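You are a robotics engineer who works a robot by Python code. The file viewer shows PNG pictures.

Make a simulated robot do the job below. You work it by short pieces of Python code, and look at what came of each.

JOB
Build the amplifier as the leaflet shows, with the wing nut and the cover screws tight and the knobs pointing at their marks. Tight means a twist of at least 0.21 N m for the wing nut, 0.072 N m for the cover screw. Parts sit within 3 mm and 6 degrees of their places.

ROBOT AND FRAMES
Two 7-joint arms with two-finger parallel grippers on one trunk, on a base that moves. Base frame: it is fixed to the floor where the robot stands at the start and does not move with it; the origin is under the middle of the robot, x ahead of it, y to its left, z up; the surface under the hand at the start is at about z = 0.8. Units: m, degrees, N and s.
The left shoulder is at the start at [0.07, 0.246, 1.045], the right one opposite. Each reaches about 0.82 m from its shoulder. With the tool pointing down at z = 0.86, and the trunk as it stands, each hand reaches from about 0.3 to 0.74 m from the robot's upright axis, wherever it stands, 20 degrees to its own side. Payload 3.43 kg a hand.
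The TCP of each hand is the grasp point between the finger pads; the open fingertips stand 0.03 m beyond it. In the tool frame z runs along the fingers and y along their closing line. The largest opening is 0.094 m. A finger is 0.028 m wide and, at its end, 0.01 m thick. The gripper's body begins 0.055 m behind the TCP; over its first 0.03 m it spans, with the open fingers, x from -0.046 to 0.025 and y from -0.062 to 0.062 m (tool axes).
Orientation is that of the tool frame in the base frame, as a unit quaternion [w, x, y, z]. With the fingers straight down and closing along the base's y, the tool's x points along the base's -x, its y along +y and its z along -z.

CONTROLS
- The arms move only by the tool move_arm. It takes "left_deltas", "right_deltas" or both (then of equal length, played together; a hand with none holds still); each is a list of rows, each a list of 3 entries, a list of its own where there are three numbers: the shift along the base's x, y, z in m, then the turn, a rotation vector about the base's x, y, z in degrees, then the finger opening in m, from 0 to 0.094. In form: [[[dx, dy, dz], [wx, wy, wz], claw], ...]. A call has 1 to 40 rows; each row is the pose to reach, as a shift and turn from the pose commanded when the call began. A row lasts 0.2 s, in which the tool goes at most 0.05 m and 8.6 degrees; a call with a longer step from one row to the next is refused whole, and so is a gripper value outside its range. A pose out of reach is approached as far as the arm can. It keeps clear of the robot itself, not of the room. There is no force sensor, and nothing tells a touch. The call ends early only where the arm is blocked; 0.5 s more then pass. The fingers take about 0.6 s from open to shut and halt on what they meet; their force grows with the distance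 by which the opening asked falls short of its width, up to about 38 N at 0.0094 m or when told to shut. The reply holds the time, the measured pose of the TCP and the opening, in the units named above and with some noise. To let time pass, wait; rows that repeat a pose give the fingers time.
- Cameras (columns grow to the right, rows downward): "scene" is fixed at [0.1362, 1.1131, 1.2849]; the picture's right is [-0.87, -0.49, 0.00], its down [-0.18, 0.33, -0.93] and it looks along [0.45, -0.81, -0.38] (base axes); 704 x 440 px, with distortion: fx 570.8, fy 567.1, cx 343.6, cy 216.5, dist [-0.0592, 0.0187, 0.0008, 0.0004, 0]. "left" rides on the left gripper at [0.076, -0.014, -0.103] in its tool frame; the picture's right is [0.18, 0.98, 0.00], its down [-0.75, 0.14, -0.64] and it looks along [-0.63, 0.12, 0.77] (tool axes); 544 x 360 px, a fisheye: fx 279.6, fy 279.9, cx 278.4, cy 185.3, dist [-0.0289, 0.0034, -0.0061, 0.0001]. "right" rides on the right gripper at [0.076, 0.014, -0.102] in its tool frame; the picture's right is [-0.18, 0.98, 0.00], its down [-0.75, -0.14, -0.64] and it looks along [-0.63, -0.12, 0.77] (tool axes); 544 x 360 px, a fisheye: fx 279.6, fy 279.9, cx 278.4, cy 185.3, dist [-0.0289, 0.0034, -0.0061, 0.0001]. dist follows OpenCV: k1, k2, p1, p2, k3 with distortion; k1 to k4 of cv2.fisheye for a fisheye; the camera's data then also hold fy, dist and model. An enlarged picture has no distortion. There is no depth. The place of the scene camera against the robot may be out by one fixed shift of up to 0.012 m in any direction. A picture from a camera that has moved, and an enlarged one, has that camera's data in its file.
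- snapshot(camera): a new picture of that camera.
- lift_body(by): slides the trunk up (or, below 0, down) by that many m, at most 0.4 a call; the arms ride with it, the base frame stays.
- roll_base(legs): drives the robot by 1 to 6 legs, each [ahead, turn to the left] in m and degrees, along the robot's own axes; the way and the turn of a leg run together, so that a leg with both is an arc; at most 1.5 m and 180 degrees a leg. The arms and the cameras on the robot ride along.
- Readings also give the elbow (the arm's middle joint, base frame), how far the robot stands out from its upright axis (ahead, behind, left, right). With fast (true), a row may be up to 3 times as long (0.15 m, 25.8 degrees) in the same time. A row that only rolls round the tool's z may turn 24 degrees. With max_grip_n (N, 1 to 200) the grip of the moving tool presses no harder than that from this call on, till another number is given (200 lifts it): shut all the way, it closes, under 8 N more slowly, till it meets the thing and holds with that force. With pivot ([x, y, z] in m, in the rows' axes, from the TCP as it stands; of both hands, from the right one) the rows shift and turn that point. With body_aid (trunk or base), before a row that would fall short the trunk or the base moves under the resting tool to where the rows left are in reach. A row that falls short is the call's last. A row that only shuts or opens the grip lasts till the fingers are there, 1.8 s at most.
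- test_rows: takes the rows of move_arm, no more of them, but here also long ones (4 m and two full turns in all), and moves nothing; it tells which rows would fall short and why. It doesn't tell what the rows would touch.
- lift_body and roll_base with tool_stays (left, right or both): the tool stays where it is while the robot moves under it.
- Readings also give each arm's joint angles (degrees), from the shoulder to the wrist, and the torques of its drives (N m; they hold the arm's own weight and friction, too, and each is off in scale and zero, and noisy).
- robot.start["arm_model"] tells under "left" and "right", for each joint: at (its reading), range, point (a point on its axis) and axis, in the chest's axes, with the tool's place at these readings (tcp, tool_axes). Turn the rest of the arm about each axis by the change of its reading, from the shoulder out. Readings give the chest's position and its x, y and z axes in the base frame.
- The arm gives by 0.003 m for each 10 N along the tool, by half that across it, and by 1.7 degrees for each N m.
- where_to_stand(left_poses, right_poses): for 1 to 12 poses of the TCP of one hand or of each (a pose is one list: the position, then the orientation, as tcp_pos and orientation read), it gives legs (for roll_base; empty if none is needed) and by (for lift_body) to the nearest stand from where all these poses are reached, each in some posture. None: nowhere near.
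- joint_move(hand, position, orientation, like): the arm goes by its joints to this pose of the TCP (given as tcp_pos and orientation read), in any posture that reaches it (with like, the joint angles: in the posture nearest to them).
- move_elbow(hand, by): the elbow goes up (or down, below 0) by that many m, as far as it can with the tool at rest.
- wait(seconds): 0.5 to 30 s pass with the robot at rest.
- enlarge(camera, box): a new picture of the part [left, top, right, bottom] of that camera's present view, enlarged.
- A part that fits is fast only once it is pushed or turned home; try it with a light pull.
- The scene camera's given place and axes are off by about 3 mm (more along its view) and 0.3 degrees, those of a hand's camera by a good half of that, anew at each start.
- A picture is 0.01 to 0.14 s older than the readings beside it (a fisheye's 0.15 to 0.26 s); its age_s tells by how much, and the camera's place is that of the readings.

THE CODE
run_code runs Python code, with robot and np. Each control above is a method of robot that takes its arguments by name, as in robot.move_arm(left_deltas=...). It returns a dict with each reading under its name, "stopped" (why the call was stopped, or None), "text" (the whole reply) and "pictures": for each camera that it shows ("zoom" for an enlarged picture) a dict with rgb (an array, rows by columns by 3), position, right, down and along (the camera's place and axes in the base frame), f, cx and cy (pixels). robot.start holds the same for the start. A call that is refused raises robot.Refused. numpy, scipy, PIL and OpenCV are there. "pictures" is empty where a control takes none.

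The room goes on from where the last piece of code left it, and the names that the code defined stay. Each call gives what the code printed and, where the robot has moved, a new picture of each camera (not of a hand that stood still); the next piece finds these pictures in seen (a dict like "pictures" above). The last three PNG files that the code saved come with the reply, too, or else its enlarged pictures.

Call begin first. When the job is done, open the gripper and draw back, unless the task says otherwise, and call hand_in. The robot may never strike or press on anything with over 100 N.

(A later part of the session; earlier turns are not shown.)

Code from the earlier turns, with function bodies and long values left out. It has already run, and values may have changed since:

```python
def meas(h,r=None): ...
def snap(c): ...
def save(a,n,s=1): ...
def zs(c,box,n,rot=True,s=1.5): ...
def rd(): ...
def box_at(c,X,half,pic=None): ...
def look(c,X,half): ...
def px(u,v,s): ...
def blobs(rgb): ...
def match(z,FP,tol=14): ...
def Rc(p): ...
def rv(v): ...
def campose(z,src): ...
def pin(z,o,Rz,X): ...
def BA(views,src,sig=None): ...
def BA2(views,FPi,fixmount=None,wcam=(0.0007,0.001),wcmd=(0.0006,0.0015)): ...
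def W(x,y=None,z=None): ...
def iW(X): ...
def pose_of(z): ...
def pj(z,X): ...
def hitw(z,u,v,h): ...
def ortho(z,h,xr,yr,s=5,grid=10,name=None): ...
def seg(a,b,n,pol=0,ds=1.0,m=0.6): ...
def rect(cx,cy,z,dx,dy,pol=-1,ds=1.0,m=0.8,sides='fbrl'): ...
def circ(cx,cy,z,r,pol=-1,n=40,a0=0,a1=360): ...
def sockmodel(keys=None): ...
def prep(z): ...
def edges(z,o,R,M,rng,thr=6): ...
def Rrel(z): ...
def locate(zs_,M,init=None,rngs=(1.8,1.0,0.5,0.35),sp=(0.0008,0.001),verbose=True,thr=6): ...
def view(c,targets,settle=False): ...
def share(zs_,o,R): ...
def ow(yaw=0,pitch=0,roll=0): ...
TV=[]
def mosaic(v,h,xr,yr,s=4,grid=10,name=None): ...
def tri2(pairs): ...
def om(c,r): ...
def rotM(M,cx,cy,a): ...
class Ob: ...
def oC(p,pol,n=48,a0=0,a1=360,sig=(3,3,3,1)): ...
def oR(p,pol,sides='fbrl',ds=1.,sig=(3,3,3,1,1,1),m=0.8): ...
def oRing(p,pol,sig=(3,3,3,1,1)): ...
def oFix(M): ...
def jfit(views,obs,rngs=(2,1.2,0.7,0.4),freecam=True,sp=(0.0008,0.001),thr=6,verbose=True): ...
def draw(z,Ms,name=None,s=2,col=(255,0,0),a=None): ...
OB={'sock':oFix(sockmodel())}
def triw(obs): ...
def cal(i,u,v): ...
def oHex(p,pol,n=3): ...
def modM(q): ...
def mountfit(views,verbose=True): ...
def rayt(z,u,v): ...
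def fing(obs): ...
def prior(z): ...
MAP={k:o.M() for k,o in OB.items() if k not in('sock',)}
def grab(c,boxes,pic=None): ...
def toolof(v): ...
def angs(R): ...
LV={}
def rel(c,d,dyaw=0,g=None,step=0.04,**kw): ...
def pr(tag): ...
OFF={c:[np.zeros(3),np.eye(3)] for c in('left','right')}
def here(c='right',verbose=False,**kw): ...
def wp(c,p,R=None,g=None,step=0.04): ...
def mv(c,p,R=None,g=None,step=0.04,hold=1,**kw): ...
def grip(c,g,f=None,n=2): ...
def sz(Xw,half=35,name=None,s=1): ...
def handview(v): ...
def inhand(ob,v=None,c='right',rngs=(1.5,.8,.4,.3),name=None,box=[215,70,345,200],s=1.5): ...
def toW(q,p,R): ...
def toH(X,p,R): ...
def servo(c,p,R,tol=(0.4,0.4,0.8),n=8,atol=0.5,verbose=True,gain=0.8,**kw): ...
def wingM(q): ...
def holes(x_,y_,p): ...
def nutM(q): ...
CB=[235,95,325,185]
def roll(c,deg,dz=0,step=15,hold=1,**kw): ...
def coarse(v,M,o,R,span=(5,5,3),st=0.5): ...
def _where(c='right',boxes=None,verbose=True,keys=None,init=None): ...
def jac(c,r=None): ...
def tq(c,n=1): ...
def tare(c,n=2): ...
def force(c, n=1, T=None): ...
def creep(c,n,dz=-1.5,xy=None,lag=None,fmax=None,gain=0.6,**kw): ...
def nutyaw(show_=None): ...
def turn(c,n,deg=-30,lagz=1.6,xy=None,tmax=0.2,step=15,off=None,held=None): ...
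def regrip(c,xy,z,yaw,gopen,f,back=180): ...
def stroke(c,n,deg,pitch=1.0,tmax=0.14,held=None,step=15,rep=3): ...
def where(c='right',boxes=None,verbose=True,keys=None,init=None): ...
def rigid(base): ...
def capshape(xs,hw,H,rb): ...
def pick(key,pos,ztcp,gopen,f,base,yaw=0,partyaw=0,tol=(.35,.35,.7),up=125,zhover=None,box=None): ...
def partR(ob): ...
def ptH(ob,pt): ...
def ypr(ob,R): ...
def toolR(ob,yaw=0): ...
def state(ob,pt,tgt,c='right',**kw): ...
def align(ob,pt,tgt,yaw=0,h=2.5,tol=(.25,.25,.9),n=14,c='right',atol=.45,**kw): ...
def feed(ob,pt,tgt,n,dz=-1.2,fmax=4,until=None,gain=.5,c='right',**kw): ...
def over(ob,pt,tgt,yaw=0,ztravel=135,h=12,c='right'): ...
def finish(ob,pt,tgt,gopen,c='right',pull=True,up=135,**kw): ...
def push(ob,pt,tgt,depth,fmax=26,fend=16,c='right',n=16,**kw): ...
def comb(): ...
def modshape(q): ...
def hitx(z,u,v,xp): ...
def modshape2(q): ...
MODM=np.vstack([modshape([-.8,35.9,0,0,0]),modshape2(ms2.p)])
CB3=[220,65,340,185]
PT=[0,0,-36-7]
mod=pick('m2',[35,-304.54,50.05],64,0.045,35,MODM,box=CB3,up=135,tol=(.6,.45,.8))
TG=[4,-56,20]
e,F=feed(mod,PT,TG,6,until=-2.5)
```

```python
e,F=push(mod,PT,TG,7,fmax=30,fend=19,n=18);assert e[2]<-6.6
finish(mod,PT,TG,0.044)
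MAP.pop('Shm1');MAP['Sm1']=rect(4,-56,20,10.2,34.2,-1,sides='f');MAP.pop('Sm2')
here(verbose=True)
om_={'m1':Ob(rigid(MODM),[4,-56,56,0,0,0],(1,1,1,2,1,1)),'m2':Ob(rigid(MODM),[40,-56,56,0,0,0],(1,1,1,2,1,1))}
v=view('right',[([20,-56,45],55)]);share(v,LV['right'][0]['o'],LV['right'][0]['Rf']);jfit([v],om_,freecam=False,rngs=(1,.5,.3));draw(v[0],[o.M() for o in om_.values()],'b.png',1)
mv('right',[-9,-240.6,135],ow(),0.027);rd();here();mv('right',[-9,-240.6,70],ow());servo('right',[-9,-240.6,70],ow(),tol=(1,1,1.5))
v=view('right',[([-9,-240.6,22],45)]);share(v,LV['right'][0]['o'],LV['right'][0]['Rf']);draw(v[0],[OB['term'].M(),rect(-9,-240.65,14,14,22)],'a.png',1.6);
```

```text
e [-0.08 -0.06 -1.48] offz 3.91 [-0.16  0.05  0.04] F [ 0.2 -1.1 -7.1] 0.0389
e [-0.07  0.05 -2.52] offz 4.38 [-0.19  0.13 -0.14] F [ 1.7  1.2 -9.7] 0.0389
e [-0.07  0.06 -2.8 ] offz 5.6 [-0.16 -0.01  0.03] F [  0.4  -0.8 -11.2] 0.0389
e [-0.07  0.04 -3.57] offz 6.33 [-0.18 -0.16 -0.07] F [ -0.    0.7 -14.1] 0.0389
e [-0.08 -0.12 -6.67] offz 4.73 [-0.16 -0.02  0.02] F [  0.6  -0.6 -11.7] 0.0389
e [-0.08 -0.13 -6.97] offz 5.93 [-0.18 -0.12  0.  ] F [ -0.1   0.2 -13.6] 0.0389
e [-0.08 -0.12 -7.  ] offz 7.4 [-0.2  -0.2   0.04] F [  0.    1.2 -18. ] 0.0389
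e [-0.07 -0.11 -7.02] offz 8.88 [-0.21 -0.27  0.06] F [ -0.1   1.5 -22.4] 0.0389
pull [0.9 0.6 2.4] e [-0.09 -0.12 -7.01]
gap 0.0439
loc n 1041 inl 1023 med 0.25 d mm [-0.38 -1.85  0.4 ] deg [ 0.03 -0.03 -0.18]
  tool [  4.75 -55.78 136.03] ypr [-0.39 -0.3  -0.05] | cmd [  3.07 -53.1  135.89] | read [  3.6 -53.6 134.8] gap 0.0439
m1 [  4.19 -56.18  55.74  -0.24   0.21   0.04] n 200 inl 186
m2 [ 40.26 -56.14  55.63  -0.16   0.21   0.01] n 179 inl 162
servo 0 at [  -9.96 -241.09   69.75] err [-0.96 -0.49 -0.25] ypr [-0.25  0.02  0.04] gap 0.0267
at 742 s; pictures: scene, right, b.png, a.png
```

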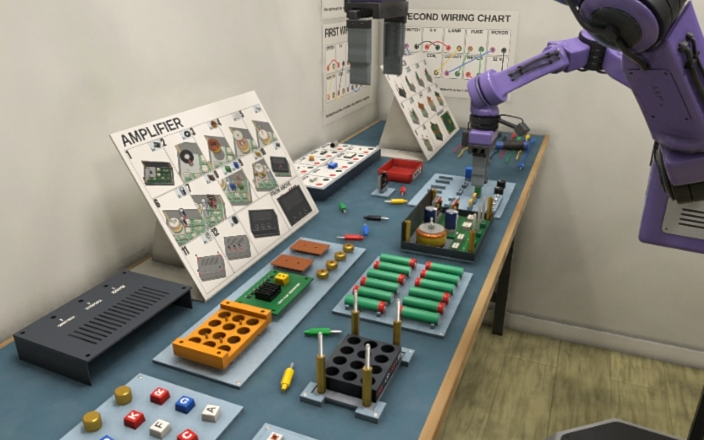

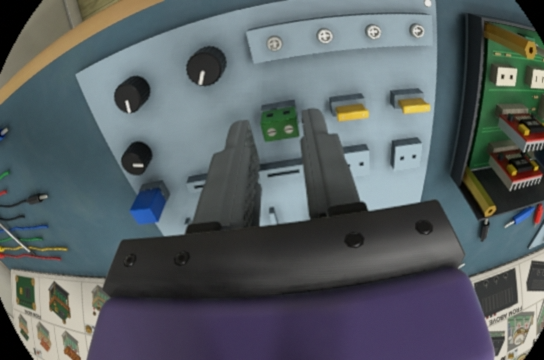

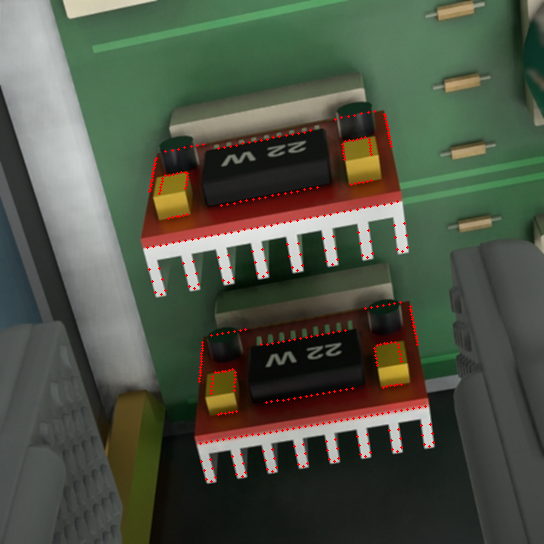

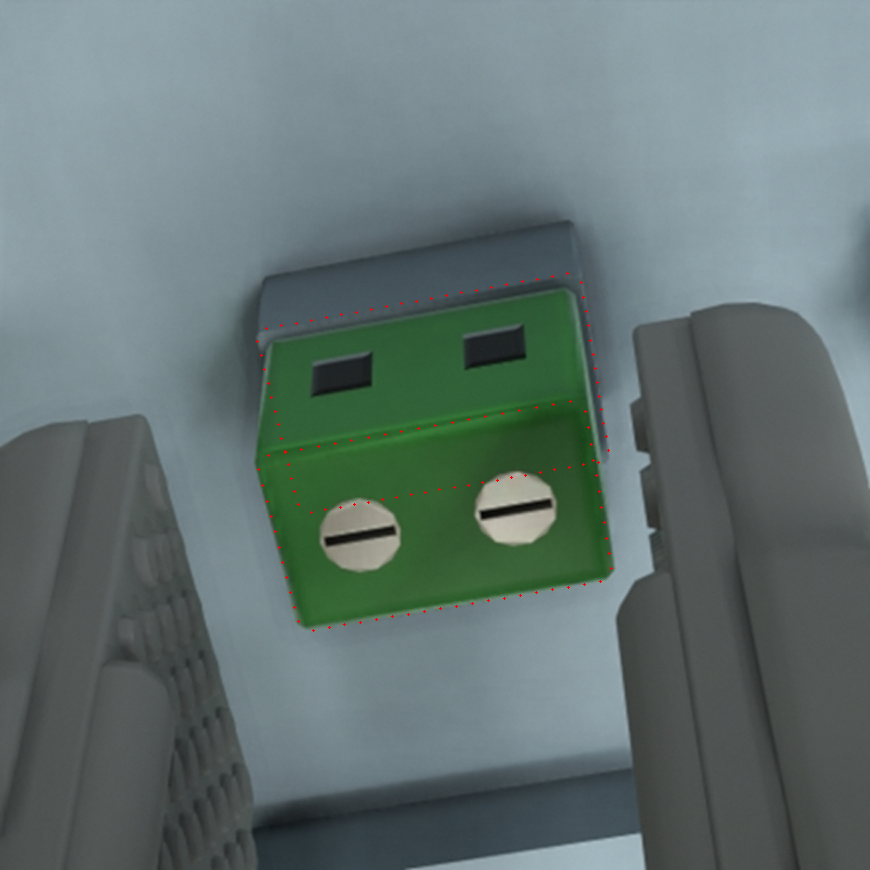

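```python
def vrect(x,yc,zc,dy,dz,pol,k=4):
    o=[]
    for t in np.linspace(-.3,.3,k):
        o+=[[x,yc+t*dy,zc+dz/2,0,1,0,0,0,1,pol],[x,yc+t*dy,zc-dz/2,0,1,0,0,0,-1,pol],[x,yc+dy/2,zc+t*dz,0,0,1,0,1,0,pol],[x,yc-dy/2,zc+t*dz,0,0,1,0,-1,0,pol]]
    return np.array(o)
def line(a,b,nn,pol,k):
    a=np.array(a,float);b=np.array(b,float);return np.array([np.r_[a+(b-a)*t,(b-a)/np.linalg.norm(b-a),nn,pol] for t in np.linspace(.08,.92,k)])
def termshape(q):
    zs_,r,zc,dy,dz,H,xb=q
    return np.vstack([circ(0,s*5,zs_,r,-1,20) for s in(-1,1)]+[vrect(-6.3,s*5,zc,dy,dz,1) for s in(-1,1)]+[line([-6.3,-10,-H],[-6.3,10,-H],[0,0,-1],0,16),line([xb,-10,0],[xb,10,0],[1,0,0],0,16)])
c0=np.array([-8.97,-240.63,31.0]);print(hitx(v[0],*px(342,374,1.6),-15.3)-c0)
ts=Ob(lambda q:rigid(termshape(q))([*c0,0,0,0]),[.2,2.5,(hitx(v[0],*px(342,374,1.6),-15.3)-c0)[2],4,4,16.6,6.2],(.5,.3,1,.5,.5,1,.5))
jfit([v]+TV,{'ts':ts},freecam=False,rngs=(.8,.6,.4));TERMM=termshape(ts.p)
term=pick('term',list(c0),49,0.027,35,TERMM,box=CB,up=135,tol=(.6,.45,.8))
sz(iW(meas('right')[0])-[0,0,35],15,'c.png');
```

```text
[-6.33   -5.0102 -9.5179]
ts [ 0.28  2.46 -9.39  3.77  4.45 15.94  6.37] n 1745 inl 1260
servo 0 at [  -8.42 -241.01   67.77] err [ 0.55 -0.38  0.77] ypr [-0.01 -0.01  0.07] gap 0.0267
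servo 3 at [  -9.09 -240.83   49.79] err [-0.12 -0.2   0.79] ypr [0.26 0.05 0.07] gap 0.0267
gap 0.0198
loc n 524 inl 517 med 0.2 d mm [ 0.56 -0.34 -1.3 ] deg [0.01 0.05 0.04]
  tool [  -8.96 -240.79   49.55] ypr [0.26 0.01 0.07] | cmd [ -10.19 -238.91   49.09] | read [ -11.  -239.8   49.8] gap 0.0198
expect in hand [ -0.01   0.14 -18.55] F [ 0.1  0.3  0.  -0. ]
held [  0.16   0.02 -18.7    0.63   1.05   0.63] n 83 inl 44
true [  -8.79 -240.76   52.49] off [ 1.4  -1.85  0.4 ] [0.25 0.02 0.08] F [ 0.3 -0.  -0.1] Tz -0.014 0.0198
true [  -8.64 -240.76   55.33] off [ 1.55 -1.85  0.24] [0.26 0.01 0.07] F [ 0.3 -0.  -0.3] Tz -0.008 0.0198
true [  -8.89 -239.79   58.15] off [ 1.3  -0.88  0.06] [0.27 0.01 0.07] F [ 0.1  0.1 -0.3] Tz -0.01 0.0198
held [  0.29  -0.02 -18.87   0.58   0.19   0.57] n 98 inl 56
at 753 s; pictures: scene, right, a.png, c.png
```

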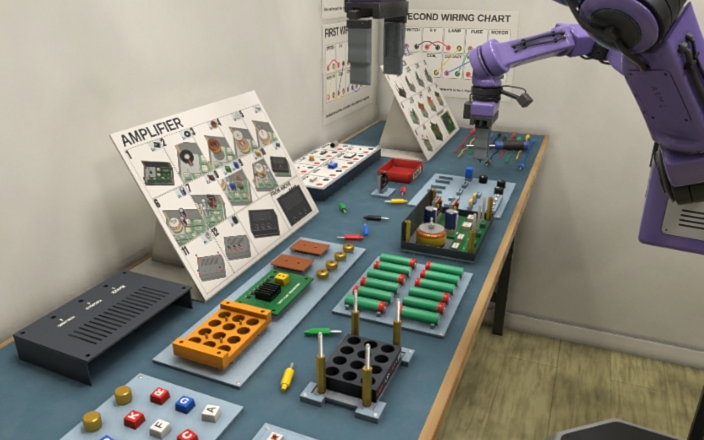

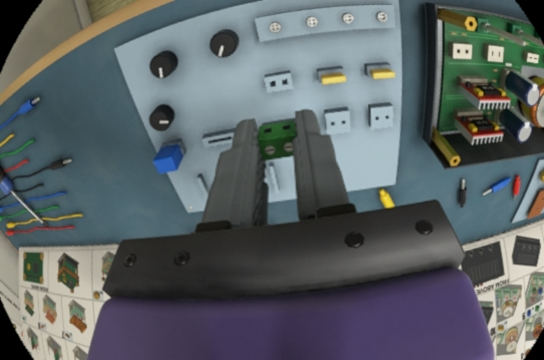

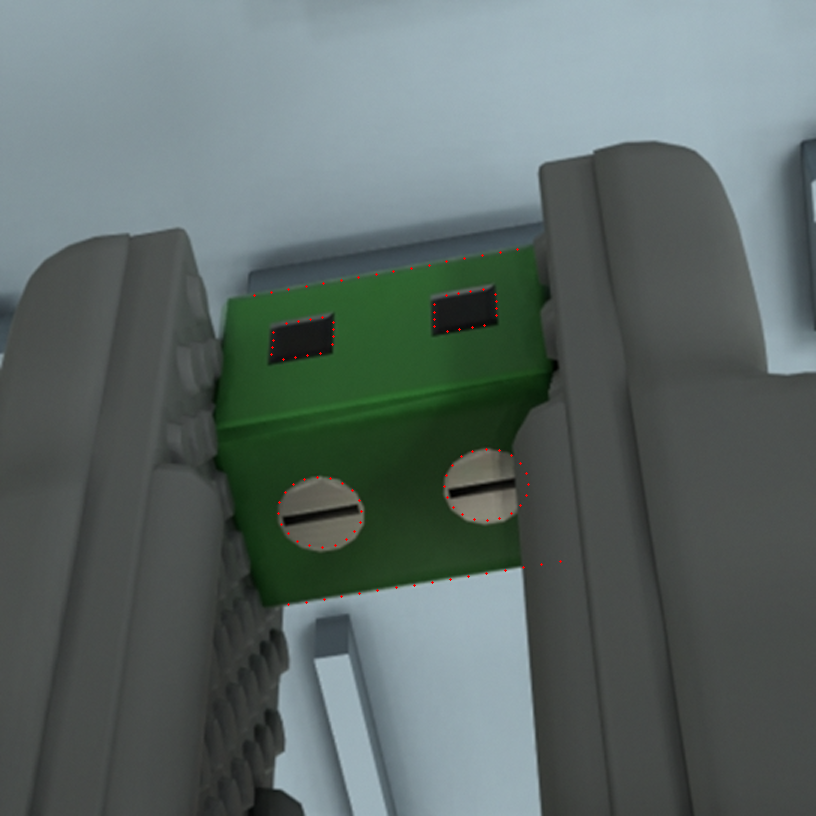

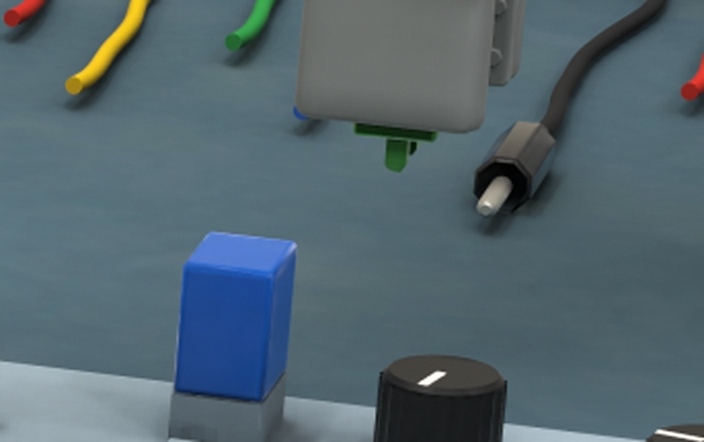

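```python
term.p=np.array([0.08,0.02,-18.6,0,0,0.]);term.p0=term.p.copy()
MAP['h_t']=rect(-8.97,-240.65,14,14.1,22.1,-1,sides='fb')
PT=[0,0,-17-7];TG=[-28,-74,20]
over(term,PT,TG);align(term,PT,TG,h=1.8,tol=(.35,.35,.9),n=12);tare('right',3)
e,F=feed(term,PT,TG,6,until=-2.5)
save(grab('right',[CB])[0]['rgb'],'a.png');sz([-28,-74,30],15,'b.png');
```

```text
align 1 err [0.06 0.32 0.29] part ypr [ 0.04  0.05 -0.27] tcp [-28.  -73.5  64.7]
e [0.2  0.46 0.97] offz -0.74 [ 0.03  0.05 -0.26] F [-0.4 -0.   0.1] 0.0198
e [0.21 0.44 1.01] offz 0.49 [ 0.03  0.05 -0.27] F [-0.4  0.   0.5] 0.0198
e [ 0.1  -0.19 -0.9 ] offz -0.22 [ 0.02  0.05 -0.27] F [-0.1  0.1  0.1] 0.0198
e [ 0.66 -0.99 -1.08] offz 0.8 [ 0.02  0.05 -0.27] F [ 0.3  0.2 -0.2] 0.0198
e [ 0.5   0.18 -2.37] offz 0.71 [ 0.02  0.06 -0.27] F [0.1 0.1 0.2] 0.0198
e [-0.01  0.3  -4.01] offz 0.27 [ 0.02  0.11 -0.29] F [ 1.3  1.1 -1.1] 0.0198
at 766 s; pictures: scene, right, a.png, b.png
```

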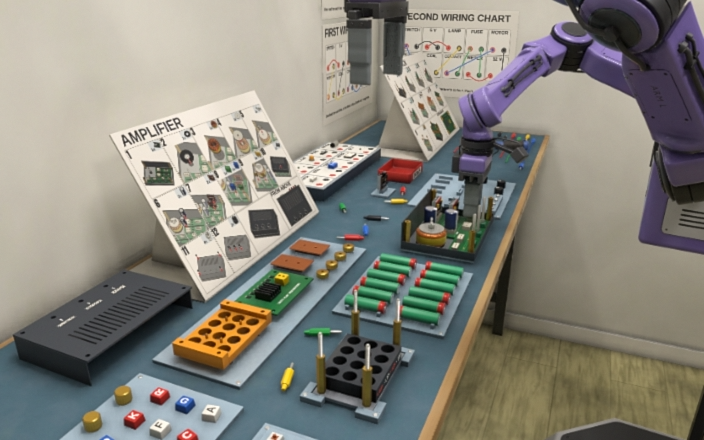

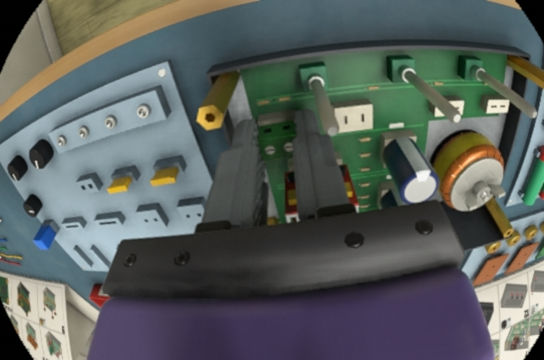

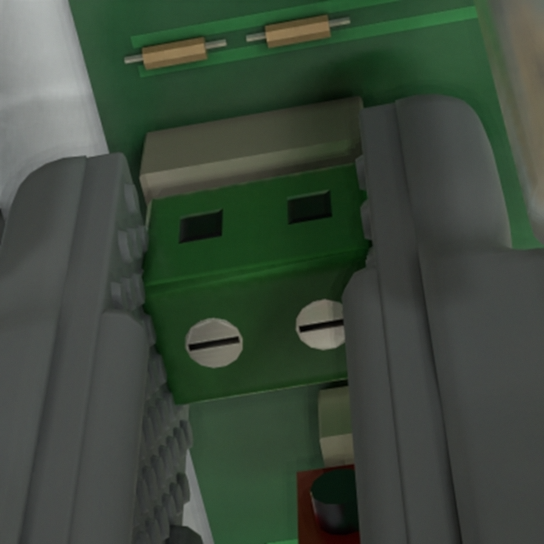

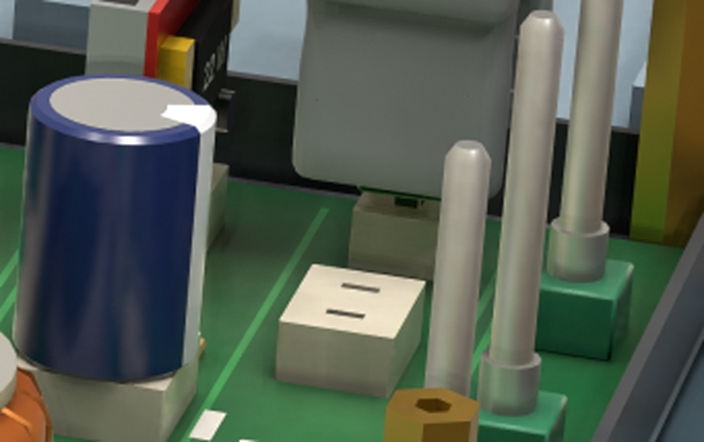

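```python
e,F=push(term,PT,TG,7,fmax=28,fend=17,n=14)
save(grab('right',[CB])[0]['rgb'],'a.png');sz([-28,-74,30],15,'b.png');
```

```text
e [-0.13  0.35 -5.55] offz 0.23 [ 0.02  0.02 -0.42] F [-0.4  2.8 -0.6] 0.0198
e [-0.14  0.31 -6.64] offz 0.64 [ 0.05  0.05 -0.32] F [-0.1  1.  -0.4] 0.0198
e [-0.28  0.03 -6.75] offz 2.03 [ 0.04 -0.11 -0.15] F [ 0.4  1.7 -4.6] 0.0198
e [-0.27  0.03 -6.76] offz 3.53 [ 0.03 -0.16 -0.12] F [-0.   1.3 -7. ] 0.0198
e [-0.27  0.04 -6.76] offz 5.02 [ 0.03 -0.21 -0.11] F [  0.2   1.7 -11.3] 0.0198
e [-0.26  0.04 -6.76] offz 6.52 [ 0.02 -0.24 -0.1 ] F [  0.    2.3 -16. ] 0.0198
e [-0.26  0.04 -6.76] offz 8.02 [ 0.02 -0.26 -0.1 ] F [  0.2   2.7 -17.9] 0.0198
at 773 s; pictures: scene, a.png, b.png
```

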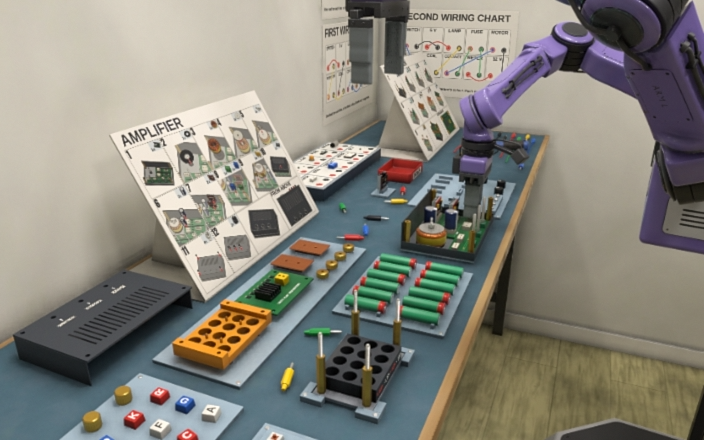

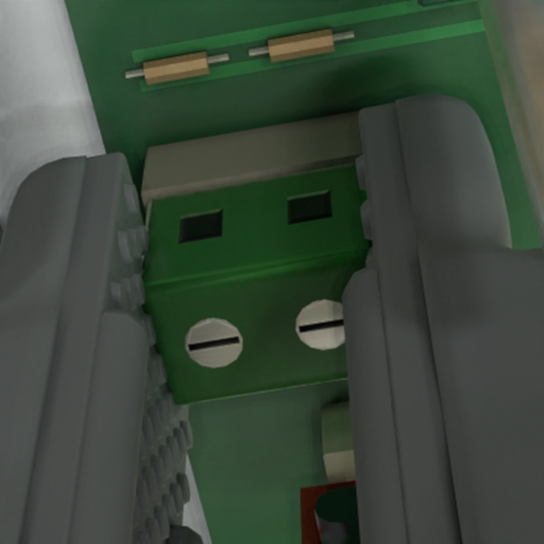

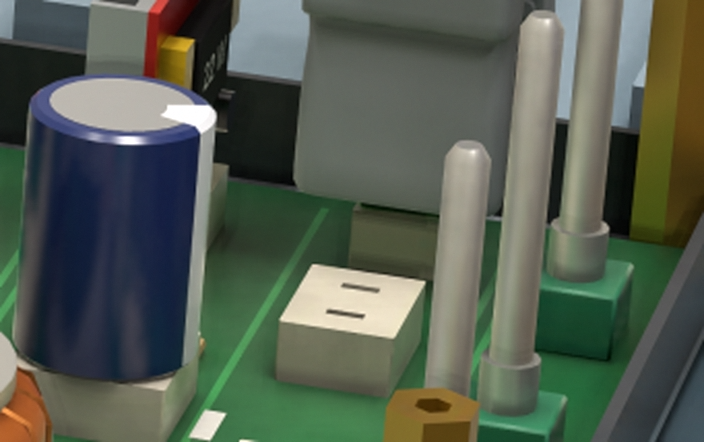

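```python
rel('right',[0,0,6.5],step=0.004);rd()
for i in range(4):
    e,p,R=state(term,PT,TG);F=force('right',3);print(e.round(2),OFF['right'][0][2].round(2),F.round(1))
    if F[2]>2.5 or e[2]>-6.2:break
    rel('right',[0,0,1.0]);rd()
save(grab('right',[CB])[0]['rgb'],'a.png')
```

```text
[-0.28  0.03 -6.76] 1.52 [ 0.5 -0.7 -4.6 -0. ]
[-0.28  0.03 -6.77] 0.51 [-1.6 -3.2 -0.5  0. ]
[-0.28  0.02 -6.76] -0.48 [-2.8 -1.  -0.7 -0. ]
[-0.29  0.02 -6.76] -1.48 [0.4 0.4 2.6 0. ]
at 781 s; pictures: scene, a.png
```

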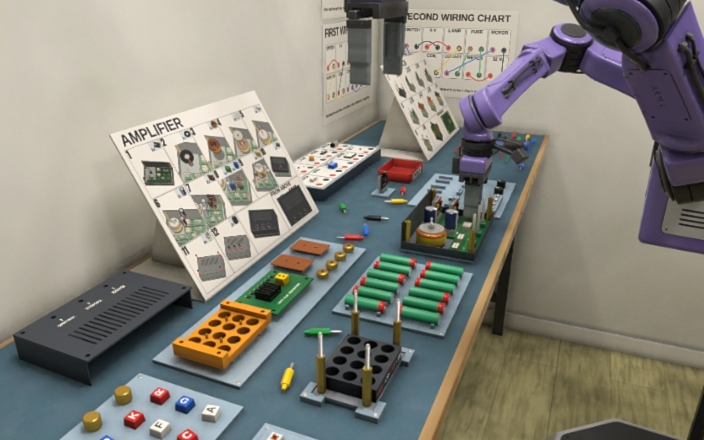

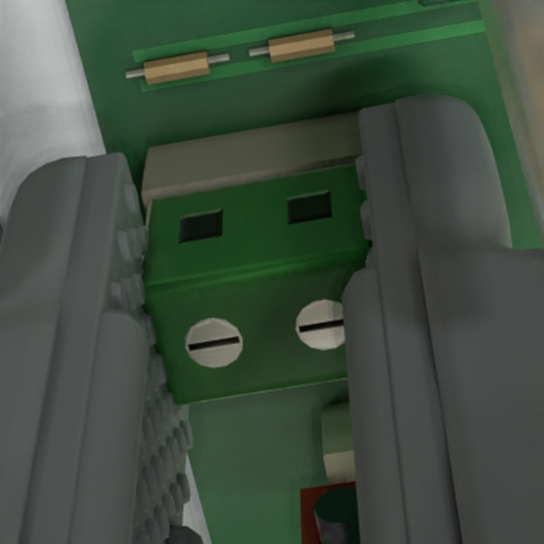

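```python
rel('right',[0,0,-3]);rd();finish(term,PT,TG,0.025,pull=False)
MAP.pop('Sht');MAP['St']=rect(-28,-74,20,14.2,22.2,-1,sides='f')
mv('right',[37,-356.4,135],ow(),0.027);rd();here();mv('right',[37,-356.4,76],ow());servo('right',[37,-356.4,76],ow(),tol=(1,1,1.5))
v=view('right',[([37,-356.4,26],45)]);share(v,LV['right'][0]['o'],LV['right'][0]['Rf'])
def relshape(q):
    hx,hy,H=q
    return np.vstack([line([hx,-hy,-.3],[hx,hy,-.3],[1,0,0],0,18),line([-hx,-hy,-H],[-hx,hy,-H],[0,0,-1],0,18)]+[line([-hx+.3,s*hy,-H],[-hx+.3,s*hy,-1],[0,s,0],0,14) for s in(-1,1)]+[line([-hx,s*hy,-.3],[hx,s*hy,-.3],[0,s,0],0,10) for s in(-1,1)])
hr=oR([37,-356.5,14,16,22,0],-1,sides='fl',sig=(1,1,.05,.05,.05,.01))
rs=Ob(lambda q:rigid(relshape(q[:3]))([q[3],q[4],q[5],0,0,0]),[7.8,10.3,23.5,37,-356.4,38],(.5,.5,.5,.3,.5,.2))
jfit([v]+TV[5:],{'rs':rs,'hr':hr},freecam=False,rngs=(.8,.6,.4));draw(v[0],[rs.M(),hr.M()],'a.png',1.6);
```

```text
gap 0.0247
servo 0 at [  36.48 -355.64   75.72] err [-0.52  0.76 -0.28] ypr [-0.18 -0.17  0.19] gap 0.0268
rs [   7.91   10.49   22.89   37.01 -356.42   37.48] n 379 inl 296
hr [  37.12 -356.42   14.06   16.     22.     -0.  ] n 107 inl 66
at 792 s; pictures: scene, right, a.png
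```

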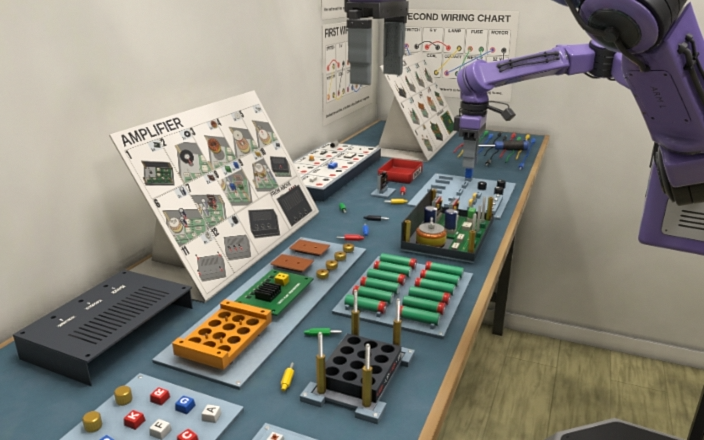

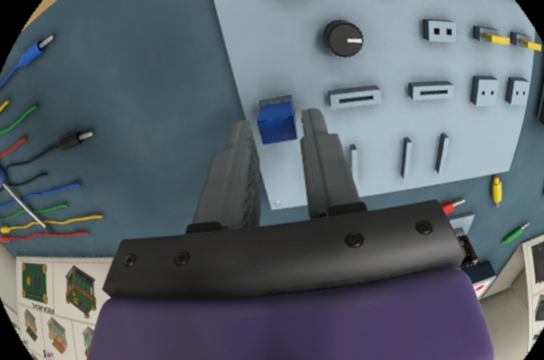

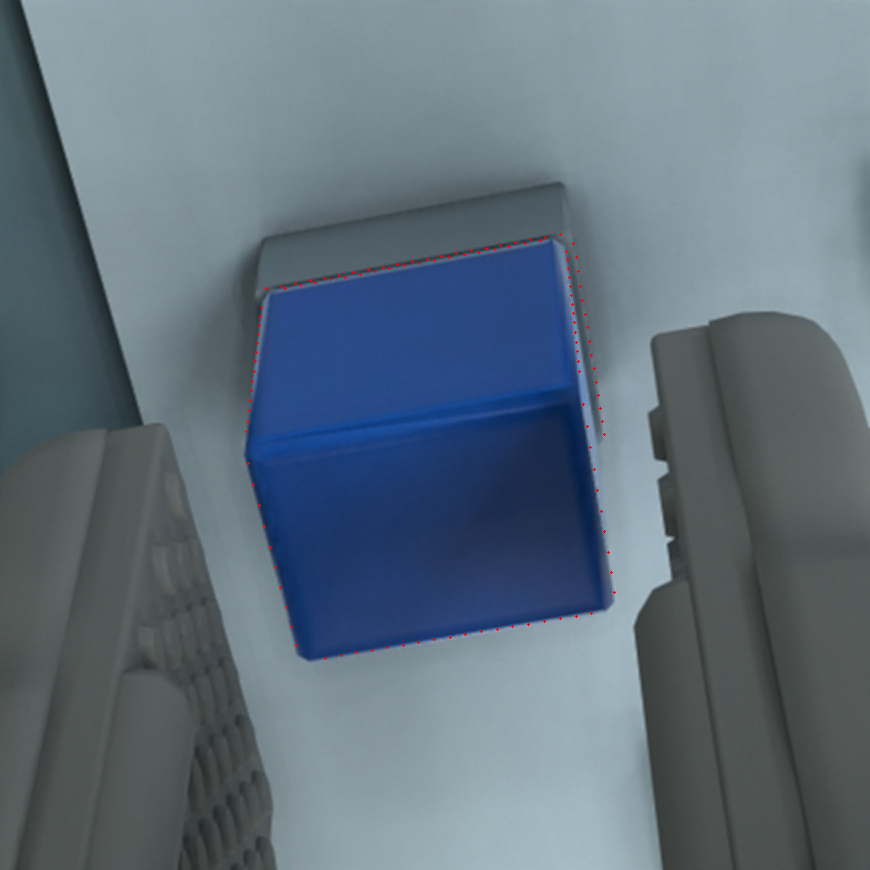

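```python
def pick(key,pos,ztcp,gopen,f,base,yaw=0,partyaw=0,tol=(.6,.45,.8),up=135,zhover=None,box=None,dx=0,sig=(.5,.3,.1,.3,.3,.2)):
    c='right';x_,y_=pos[0]+dx,pos[1]
    mv(c,[x_,y_,zhover or pos[2]+36],ow(yaw),gopen,step=0.02);servo(c,[x_,y_,zhover or pos[2]+36],ow(yaw),tol=(.8,.7,1.5),atol=.4)
    mv(c,[x_,y_,ztcp],None,step=0.006);servo(c,[x_,y_,ztcp],ow(yaw),tol=tol,n=10,atol=.6)
    tare(c)
    if key in MAP:MAP.pop(key)
    grip(c,0,f,3);p,R=here(verbose=True);q=toH(pos,p,R);print('expect in hand',q.round(2),'F',force(c).round(1))
    a=angs(R);ob=Ob(rigid(base),[q[0],0.03,q[2],0,a[1],0],sig);inhand(ob,box=box or CB,rngs=(.8,.5,.3))
    creep(c,3,dz=3);mv(c,[x_,y_,up],None,step=0.02)
    inhand(ob,box=box or CB,rngs=(.8,.5,.3),name='a.png',s=1);return ob
RELM=relshape(rs.p[:3]);MAP['h_r']=rect(37.05,-356.42,14,16.1,22,-1,sides='f')
relay=pick('rel',list(rs.p[3:6]),53,0.027,35,RELM,dx=-2.5,sig=(.3,.2,.05,.1,.1,.1))
sz(iW(meas('right')[0])-[0,0,35],15,'c.png')
PT=[0,0,-(rs.p[5]-14)-7];TG=[-28,-30,20]
over(relay,PT,TG);align(relay,PT,TG,h=1.8,tol=(.35,.35,.9),n=12);tare('right',3)
e,F=feed(relay,PT,TG,6,until=-2.5)
sz([-28,-30,30],15,'b.png');
```

```text
servo 1 at [  34.42 -356.71   73.77] err [-0.09 -0.29  0.3 ] ypr [-0.19 -0.16  0.21] gap 0.0268
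servo 3 at [  34.39 -356.27   53.42] err [-0.12  0.15  0.42] ypr [-0.14  0.01  0.27] gap 0.0268
gap 0.0197
loc n 339 inl 338 med 0.18 d mm [ 0.32 -0.55 -0.32] deg [ 0.11 -0.28  0.02]
  tool [  34.53 -356.3    53.29] ypr [-0.14 -0.    0.24] | cmd [  32.65 -356.84   53.85] | read [  33.6 -355.9   52.9] gap 0.0197
expect in hand [  2.48  -0.18 -15.81] F [ 0.2  0.1  0.2 -0. ]
held [  2.88   0.19 -15.8   -0.09   0.04   0.01] n 56 inl 32
true [  34.67 -356.21   56.18] off [ 2.01  0.63 -0.66] [-0.18 -0.08  0.21] F [0.5 0.2 0.6] Tz 0.01 0.0197
true [  35.21 -357.14   59.05] off [ 2.56 -0.3  -0.8 ] [-0.18 -0.09  0.18] F [0.4 0.  0.4] Tz -0.006 0.0197
true [  35.4  -357.16   62.93] off [ 2.75 -0.31  0.08] [-0.18 -0.12  0.17] F [ 0.3  0.1 -0.2] Tz 0.009 0.0197
held [  2.91   0.37 -15.8   -0.08   0.03   0.08] n 53 inl 39
align 4 err [ 0.08 -0.17  0.77] part ypr [ 0.   -0.23 -0.03] tcp [-31.  -30.5  68.8]
e [ 0.57 -0.96  1.26] offz -0.1 [-0.   -0.22 -0.02] F [ 0.1 -0.2 -0.1] 0.0197
e [-0.59  0.38  0.33] offz 0.17 [ 0.02 -0.24  0.1 ] F [-0.4 -2.1 -0.7] 0.0197
e [-0.36  0.37 -0.23] offz 0.81 [ 0.   -0.19  0.15] F [ 0.5 -2.4 -2. ] 0.0197
e [-0.03  0.37 -1.13] offz 1.11 [ 0.   -0.24  0.15] F [ 0.4 -2.6 -3.3] 0.0197
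e [ 0.04  0.4  -1.43] offz 2.0 [-0.03 -0.27  0.02] F [ 0.7 -0.7 -4.9] 0.0197
at 821 s; pictures: scene, right, a.png, c.png, b.png
```

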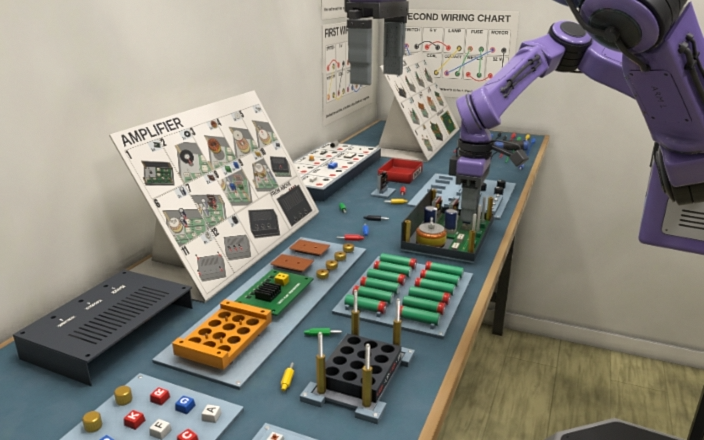

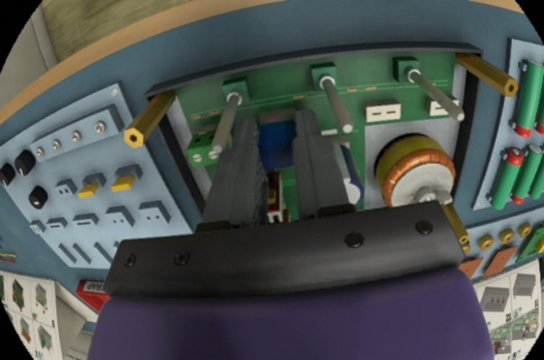

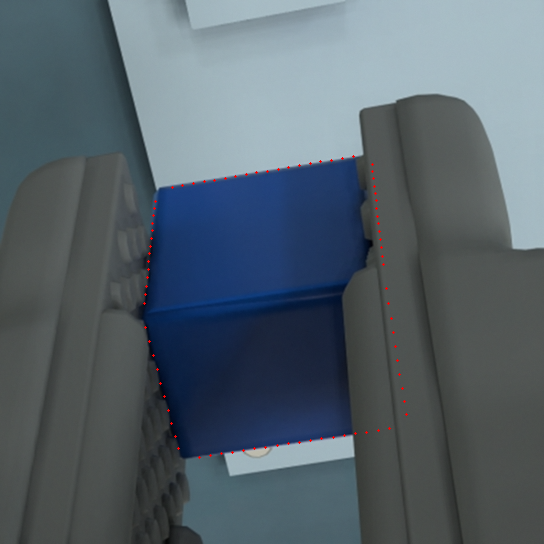

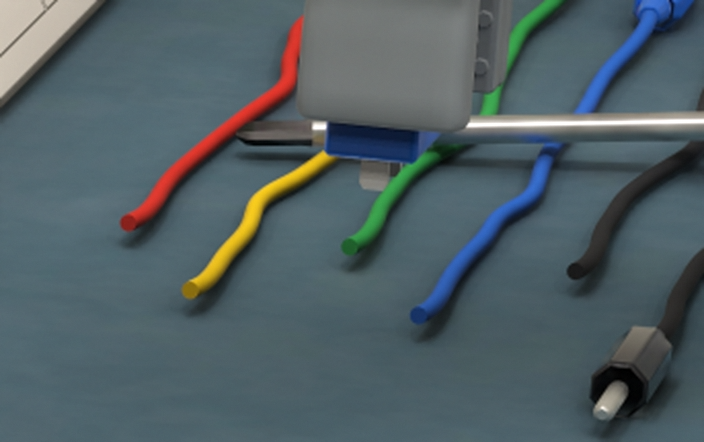

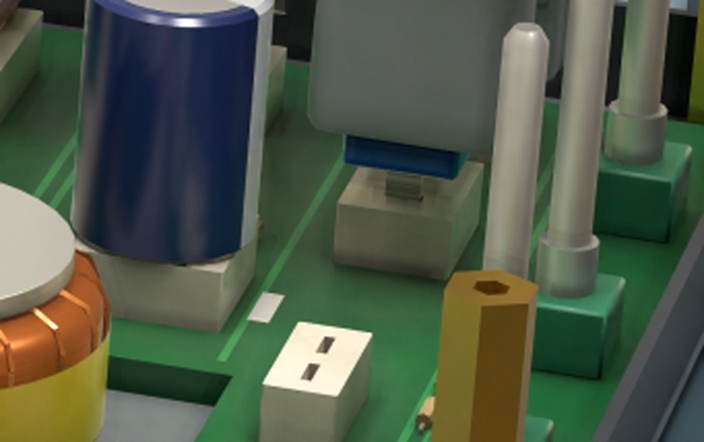

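```python
e,F=push(relay,PT,TG,7,fmax=30,fend=18,n=16);assert e[2]<-6.5
sz([-28,-30,30],15,'b.png')
finish(relay,PT,TG,0.0245)
MAP.pop('Shr');MAP['Sr']=rect(-28,-30,20,16.2,22.2,-1,sides='f')
mv('right',[-9,-154.8,135],ow(),0.025);rd();here();mv('right',[-9,-154.8,64],ow());servo('right',[-9,-154.8,64],ow(),tol=(1,1,1.5))
v=view('right',[([-9,-154.8,20],45)]);share(v,LV['right'][0]['o'],LV['right'][0]['Rf']);draw(v[0],[OB['f1'].M(),rect(-9,-154.8,14,10,22)],'a.png',1.6);
```

```text
e [ 0.16  0.4  -1.84] offz 3.09 [ 0.01 -0.28  0.12] F [ 1.7 -1.8 -8. ] 0.0197
e [ 0.32  0.4  -2.57] offz 3.87 [-0.   -0.31  0.16] F [ 1.4 -2.1 -8.4] 0.0197
e [ 0.37  0.41 -2.85] offz 5.08 [-0.04 -0.36  0.03] F [ 1.  -0.5 -9.3] 0.0197
e [ 0.35  0.41 -3.19] offz 6.23 [ 0.01 -0.6   0.06] F [ -0.9  -1.5 -10.6] 0.0197
e [ 0.26  0.41 -4.15] offz 6.78 [-0.02 -0.47  0.02] F [  1.7  -0.1 -12.6] 0.0197
e [ 0.22  0.41 -6.83] offz 5.59 [-0.01 -0.53  0.06] F [ -0.7  -1.6 -11.1] 0.0197
e [ 0.21  0.42 -6.85] offz 7.08 [-0.02 -0.44  0.02] F [  0.4   0.2 -13.6] 0.0197
e [ 0.23  0.43 -6.9 ] offz 8.52 [-0.03 -0.62  0.08] F [ -1.4  -0.1 -18.1] 0.0197
pull [0.8 0.5 2.5] e [ 0.2   0.42 -6.87]
gap 0.0248
servo 1 at [  -8.04 -154.99   64.71] err [ 0.96 -0.19  0.71] ypr [ 0.26 -0.18 -0.12] gap 0.0248
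at 843 s; pictures: scene, right, b.png, a.png
```

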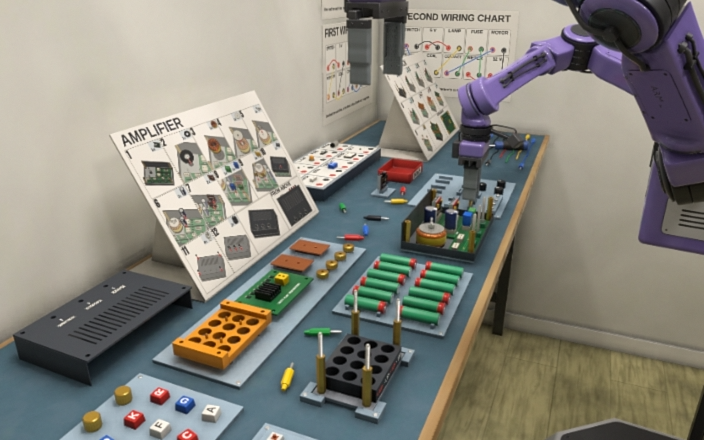

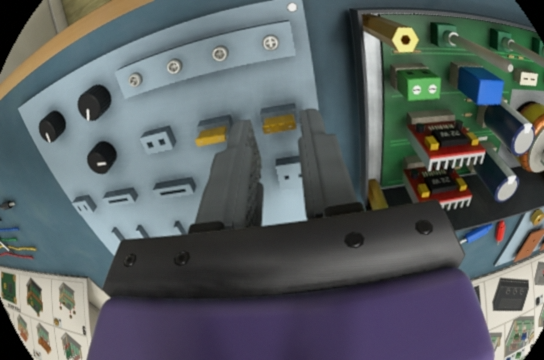

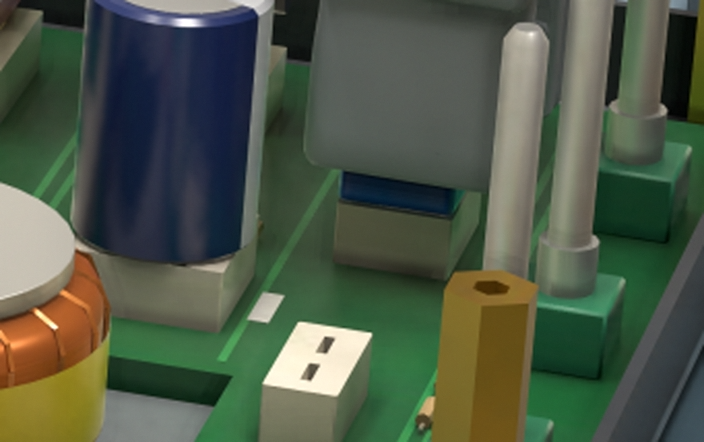

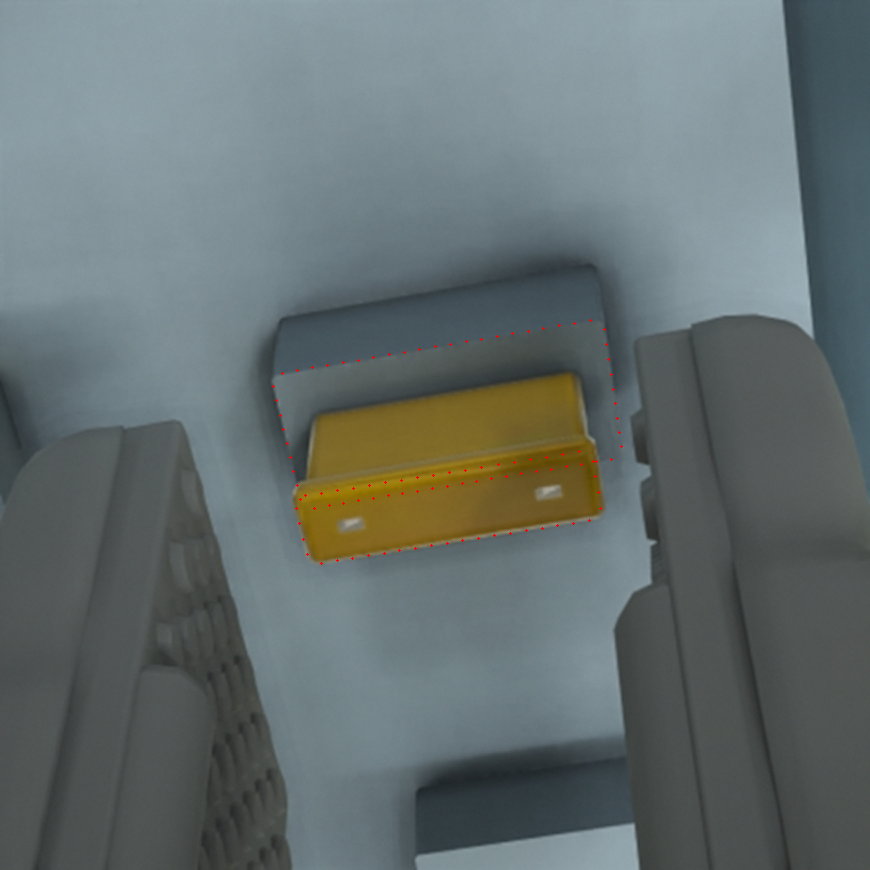

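```python
def fuseshape(q):
    xb,xf,H=q
    return np.vstack([line([xb,-9,0],[xb,9,0],[1,0,0],0,18),line([-xf,-8.5,-H],[-xf,8.5,-H],[0,0,-1],0,18)])
c0=np.array([-8.95,-154.82,26.45])
fs=Ob(lambda q:rigid(fuseshape(q))([*c0,0,0,0]),[2.5,2,12.2],(.4,.1,.6));jfit([v],{'fs':fs},freecam=False,rngs=(.6,.4,.3));FUSEM=fuseshape(fs.p)
MAP['h_f1']=rect(-8.95,-154.82,14,10.1,22.1,-1,sides='f');MAP['h_f2']=rect(-8.95,-196.75,14,10.1,22.1,-1,sides='f')
fuse=pick('f1',list(c0),47,0.025,30,FUSEM,sig=(.4,.01,.05,.1,1,.1))
PT=[0,0,-12.45-7];TG=[-29,78,20]
over(fuse,PT,TG,ztravel=140);here(verbose=True);align(fuse,PT,TG,h=1.8,tol=(.35,.35,.9),n=12);tare('right',3)
save(grab('right',[CB])[0]['rgb'],'c.png')
e,F=feed(fuse,PT,TG,6,until=-2.5)
sz([-29,78,25],12,'b.png');
```

```text
fs [ 2.19  1.98 11.84] n 36 inl 36
servo 0 at [  -8.28 -154.3    62.92] err [0.67 0.52 0.47] ypr [-0.11 -0.19 -0.15] gap 0.0248
servo 2 at [  -8.91 -154.81   46.64] err [ 0.04  0.01 -0.36] ypr [-0.23 -0.22 -0.08] gap 0.0248
gap 0.0178
loc n 430 inl 423 med 0.15 d mm [ 0.06 -0.35 -0.21] deg [0.11 0.01 0.12]
  tool [  -8.83 -154.74   46.59] ypr [-0.23 -0.23 -0.09] | cmd [ -10.22 -153.78   46.74] | read [  -9.  -153.8   46.2] gap 0.0178
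expect in hand [ -0.04  -0.05 -20.14] F [-0.2  0.2 -0.4  0. ]
held [  0.07   0.03 -20.14   0.1   -0.09  -0.06] n 33 inl 33
true [  -8.2  -153.95   49.27] off [ 2.01 -0.16 -0.47] [-0.23 -0.24 -0.19] F [0.3 2.1 0.9] Tz 0.02 0.0178
true [  -7.61 -154.76   52.36] off [ 2.61 -0.98 -0.38] [-0.23 -0.22 -0.08] F [ 0.3  0.2 -0.3] Tz 0.011 0.0178
true [  -7.88 -153.79   55.22] off [ 2.34 -0.01 -0.52] [-0.23 -0.23 -0.08] F [ 0.2  0.1 -0. ] Tz -0.005 0.0178
held [  0.14   0.03 -20.14   0.05  -0.31  -0.03] n 33 inl 29
loc n 302 inl 298 med 0.33 d mm [ 0.74 -1.43 -1.44] deg [ 0.01  0.04 -0.12]
  tool [-34.01  77.92  72.28] ypr [ 0.01 -0.18  0.22] | cmd [-34.72  79.32  73.45] | read [-35.8  79.6  71.9] gap 0.0178
align 3 err [-0.22  0.23  0.84] part ypr [ 0.06 -0.11  0.18] tcp [-29.3  78.1  62.2]
e [ 0.62 -0.84  1.52] offz -0.08 [ 0.05 -0.12  0.19] F [ 0.1 -0.1  0.1] 0.0178
e [ 0.69 -0.69  1.42] offz 1.02 [ 0.06 -0.13  0.19] F [ 0.3  0.6 -0.7] 0.0178
e [-0.03  0.12  0.25] offz 1.06 [ 0.06 -0.02  0.17] F [ 1.7  0.7 -0.6] 0.0178
e [-0.05 -0.29 -0.4 ] offz 1.6 [ 0.09 -0.04  0.25] F [ 1.6 -1.1 -1.3] 0.0178
e [-0.01 -0.14 -0.71] offz 2.5 [0.07 0.04 0.14] F [ 3.1  0.9 -2.3] 0.0178
e [-0.03 -0.01 -1.27] offz 3.14 [ 0.03 -0.14  0.23] F [ 0.8 -0.4 -3.7] 0.0178
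at 868 s; pictures: scene, right, a.png, c.png, b.png
```

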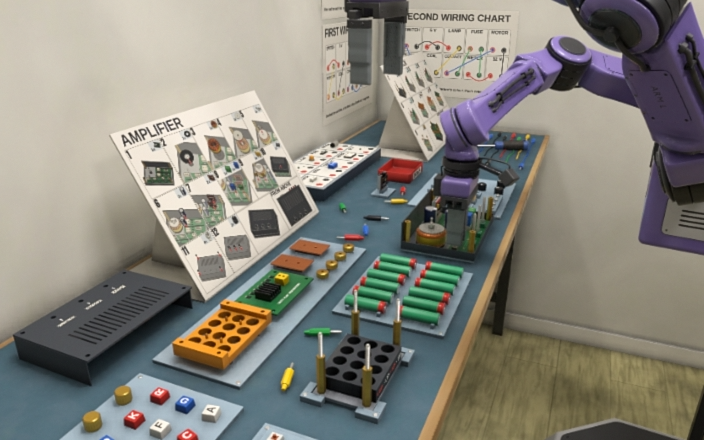

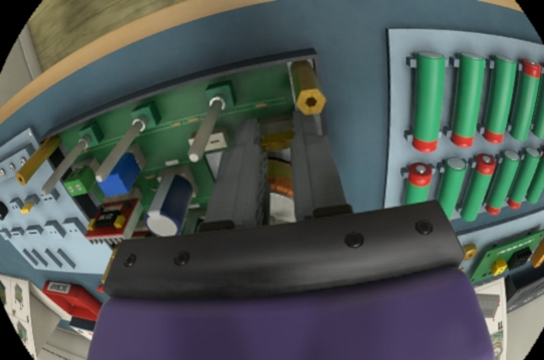

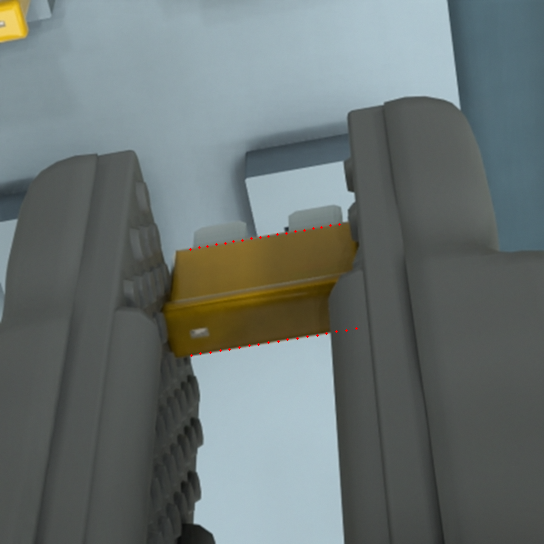

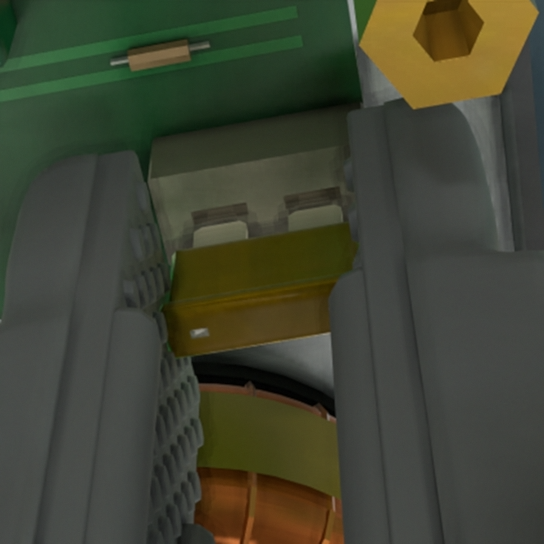

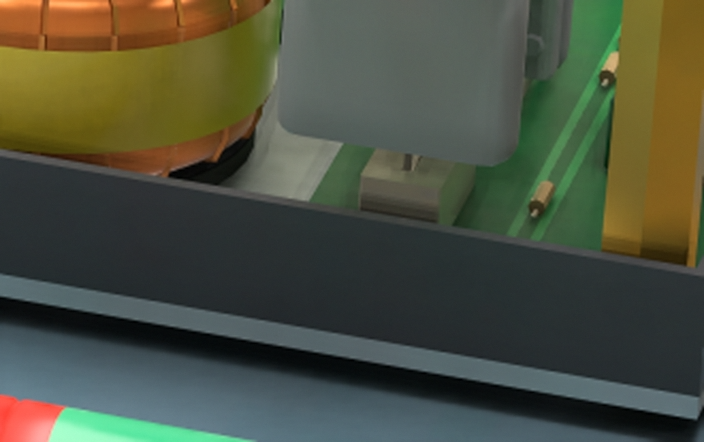

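```python
e,F=push(fuse,PT,TG,7,fmax=24,fend=15,n=16)
inhand(fuse,box=CB,rngs=(.8,.5,.3),name='a.png',s=1);sz([-29,78,25],12,'b.png');
```

```text
e [-0.05 -0.13 -1.88] offz 4.03 [ 0.04 -0.12  0.35] F [ 1.1 -1.9 -5.7] 0.0178
e [-0.04 -0.16 -3.19] offz 4.21 [ 0.   -0.22  0.28] F [ 0.6 -0.  -8.3] 0.0178
e [-0.04 -0.14 -3.74] offz 5.17 [ 0.   -0.25  0.29] F [  0.5   0.2 -10.2] 0.0178
e [-0.05  0.25 -6.1 ] offz 4.31 [-0.01 -0.27  0.19] F [ 0.1  1.2 -8.4] 0.0178
e [-0.04  0.32 -6.86] offz 5.05 [-0.   -0.31  0.29] F [  0.7   0.2 -11.7] 0.0178
e [-0.03  0.33 -6.89] offz 6.51 [-0.06 -0.47  0.4 ] F [ -1.5  -1.  -13.3] 0.0178
e [-0.02  0.33 -6.97] offz 7.93 [-0.1  -0.54  0.31] F [ -2.    0.9 -15.3] 0.0178
held [  0.14   0.03 -20.14   0.04  -0.26  -0.03] n 15 inl 15
at 875 s; pictures: scene, right, a.png, b.png
```

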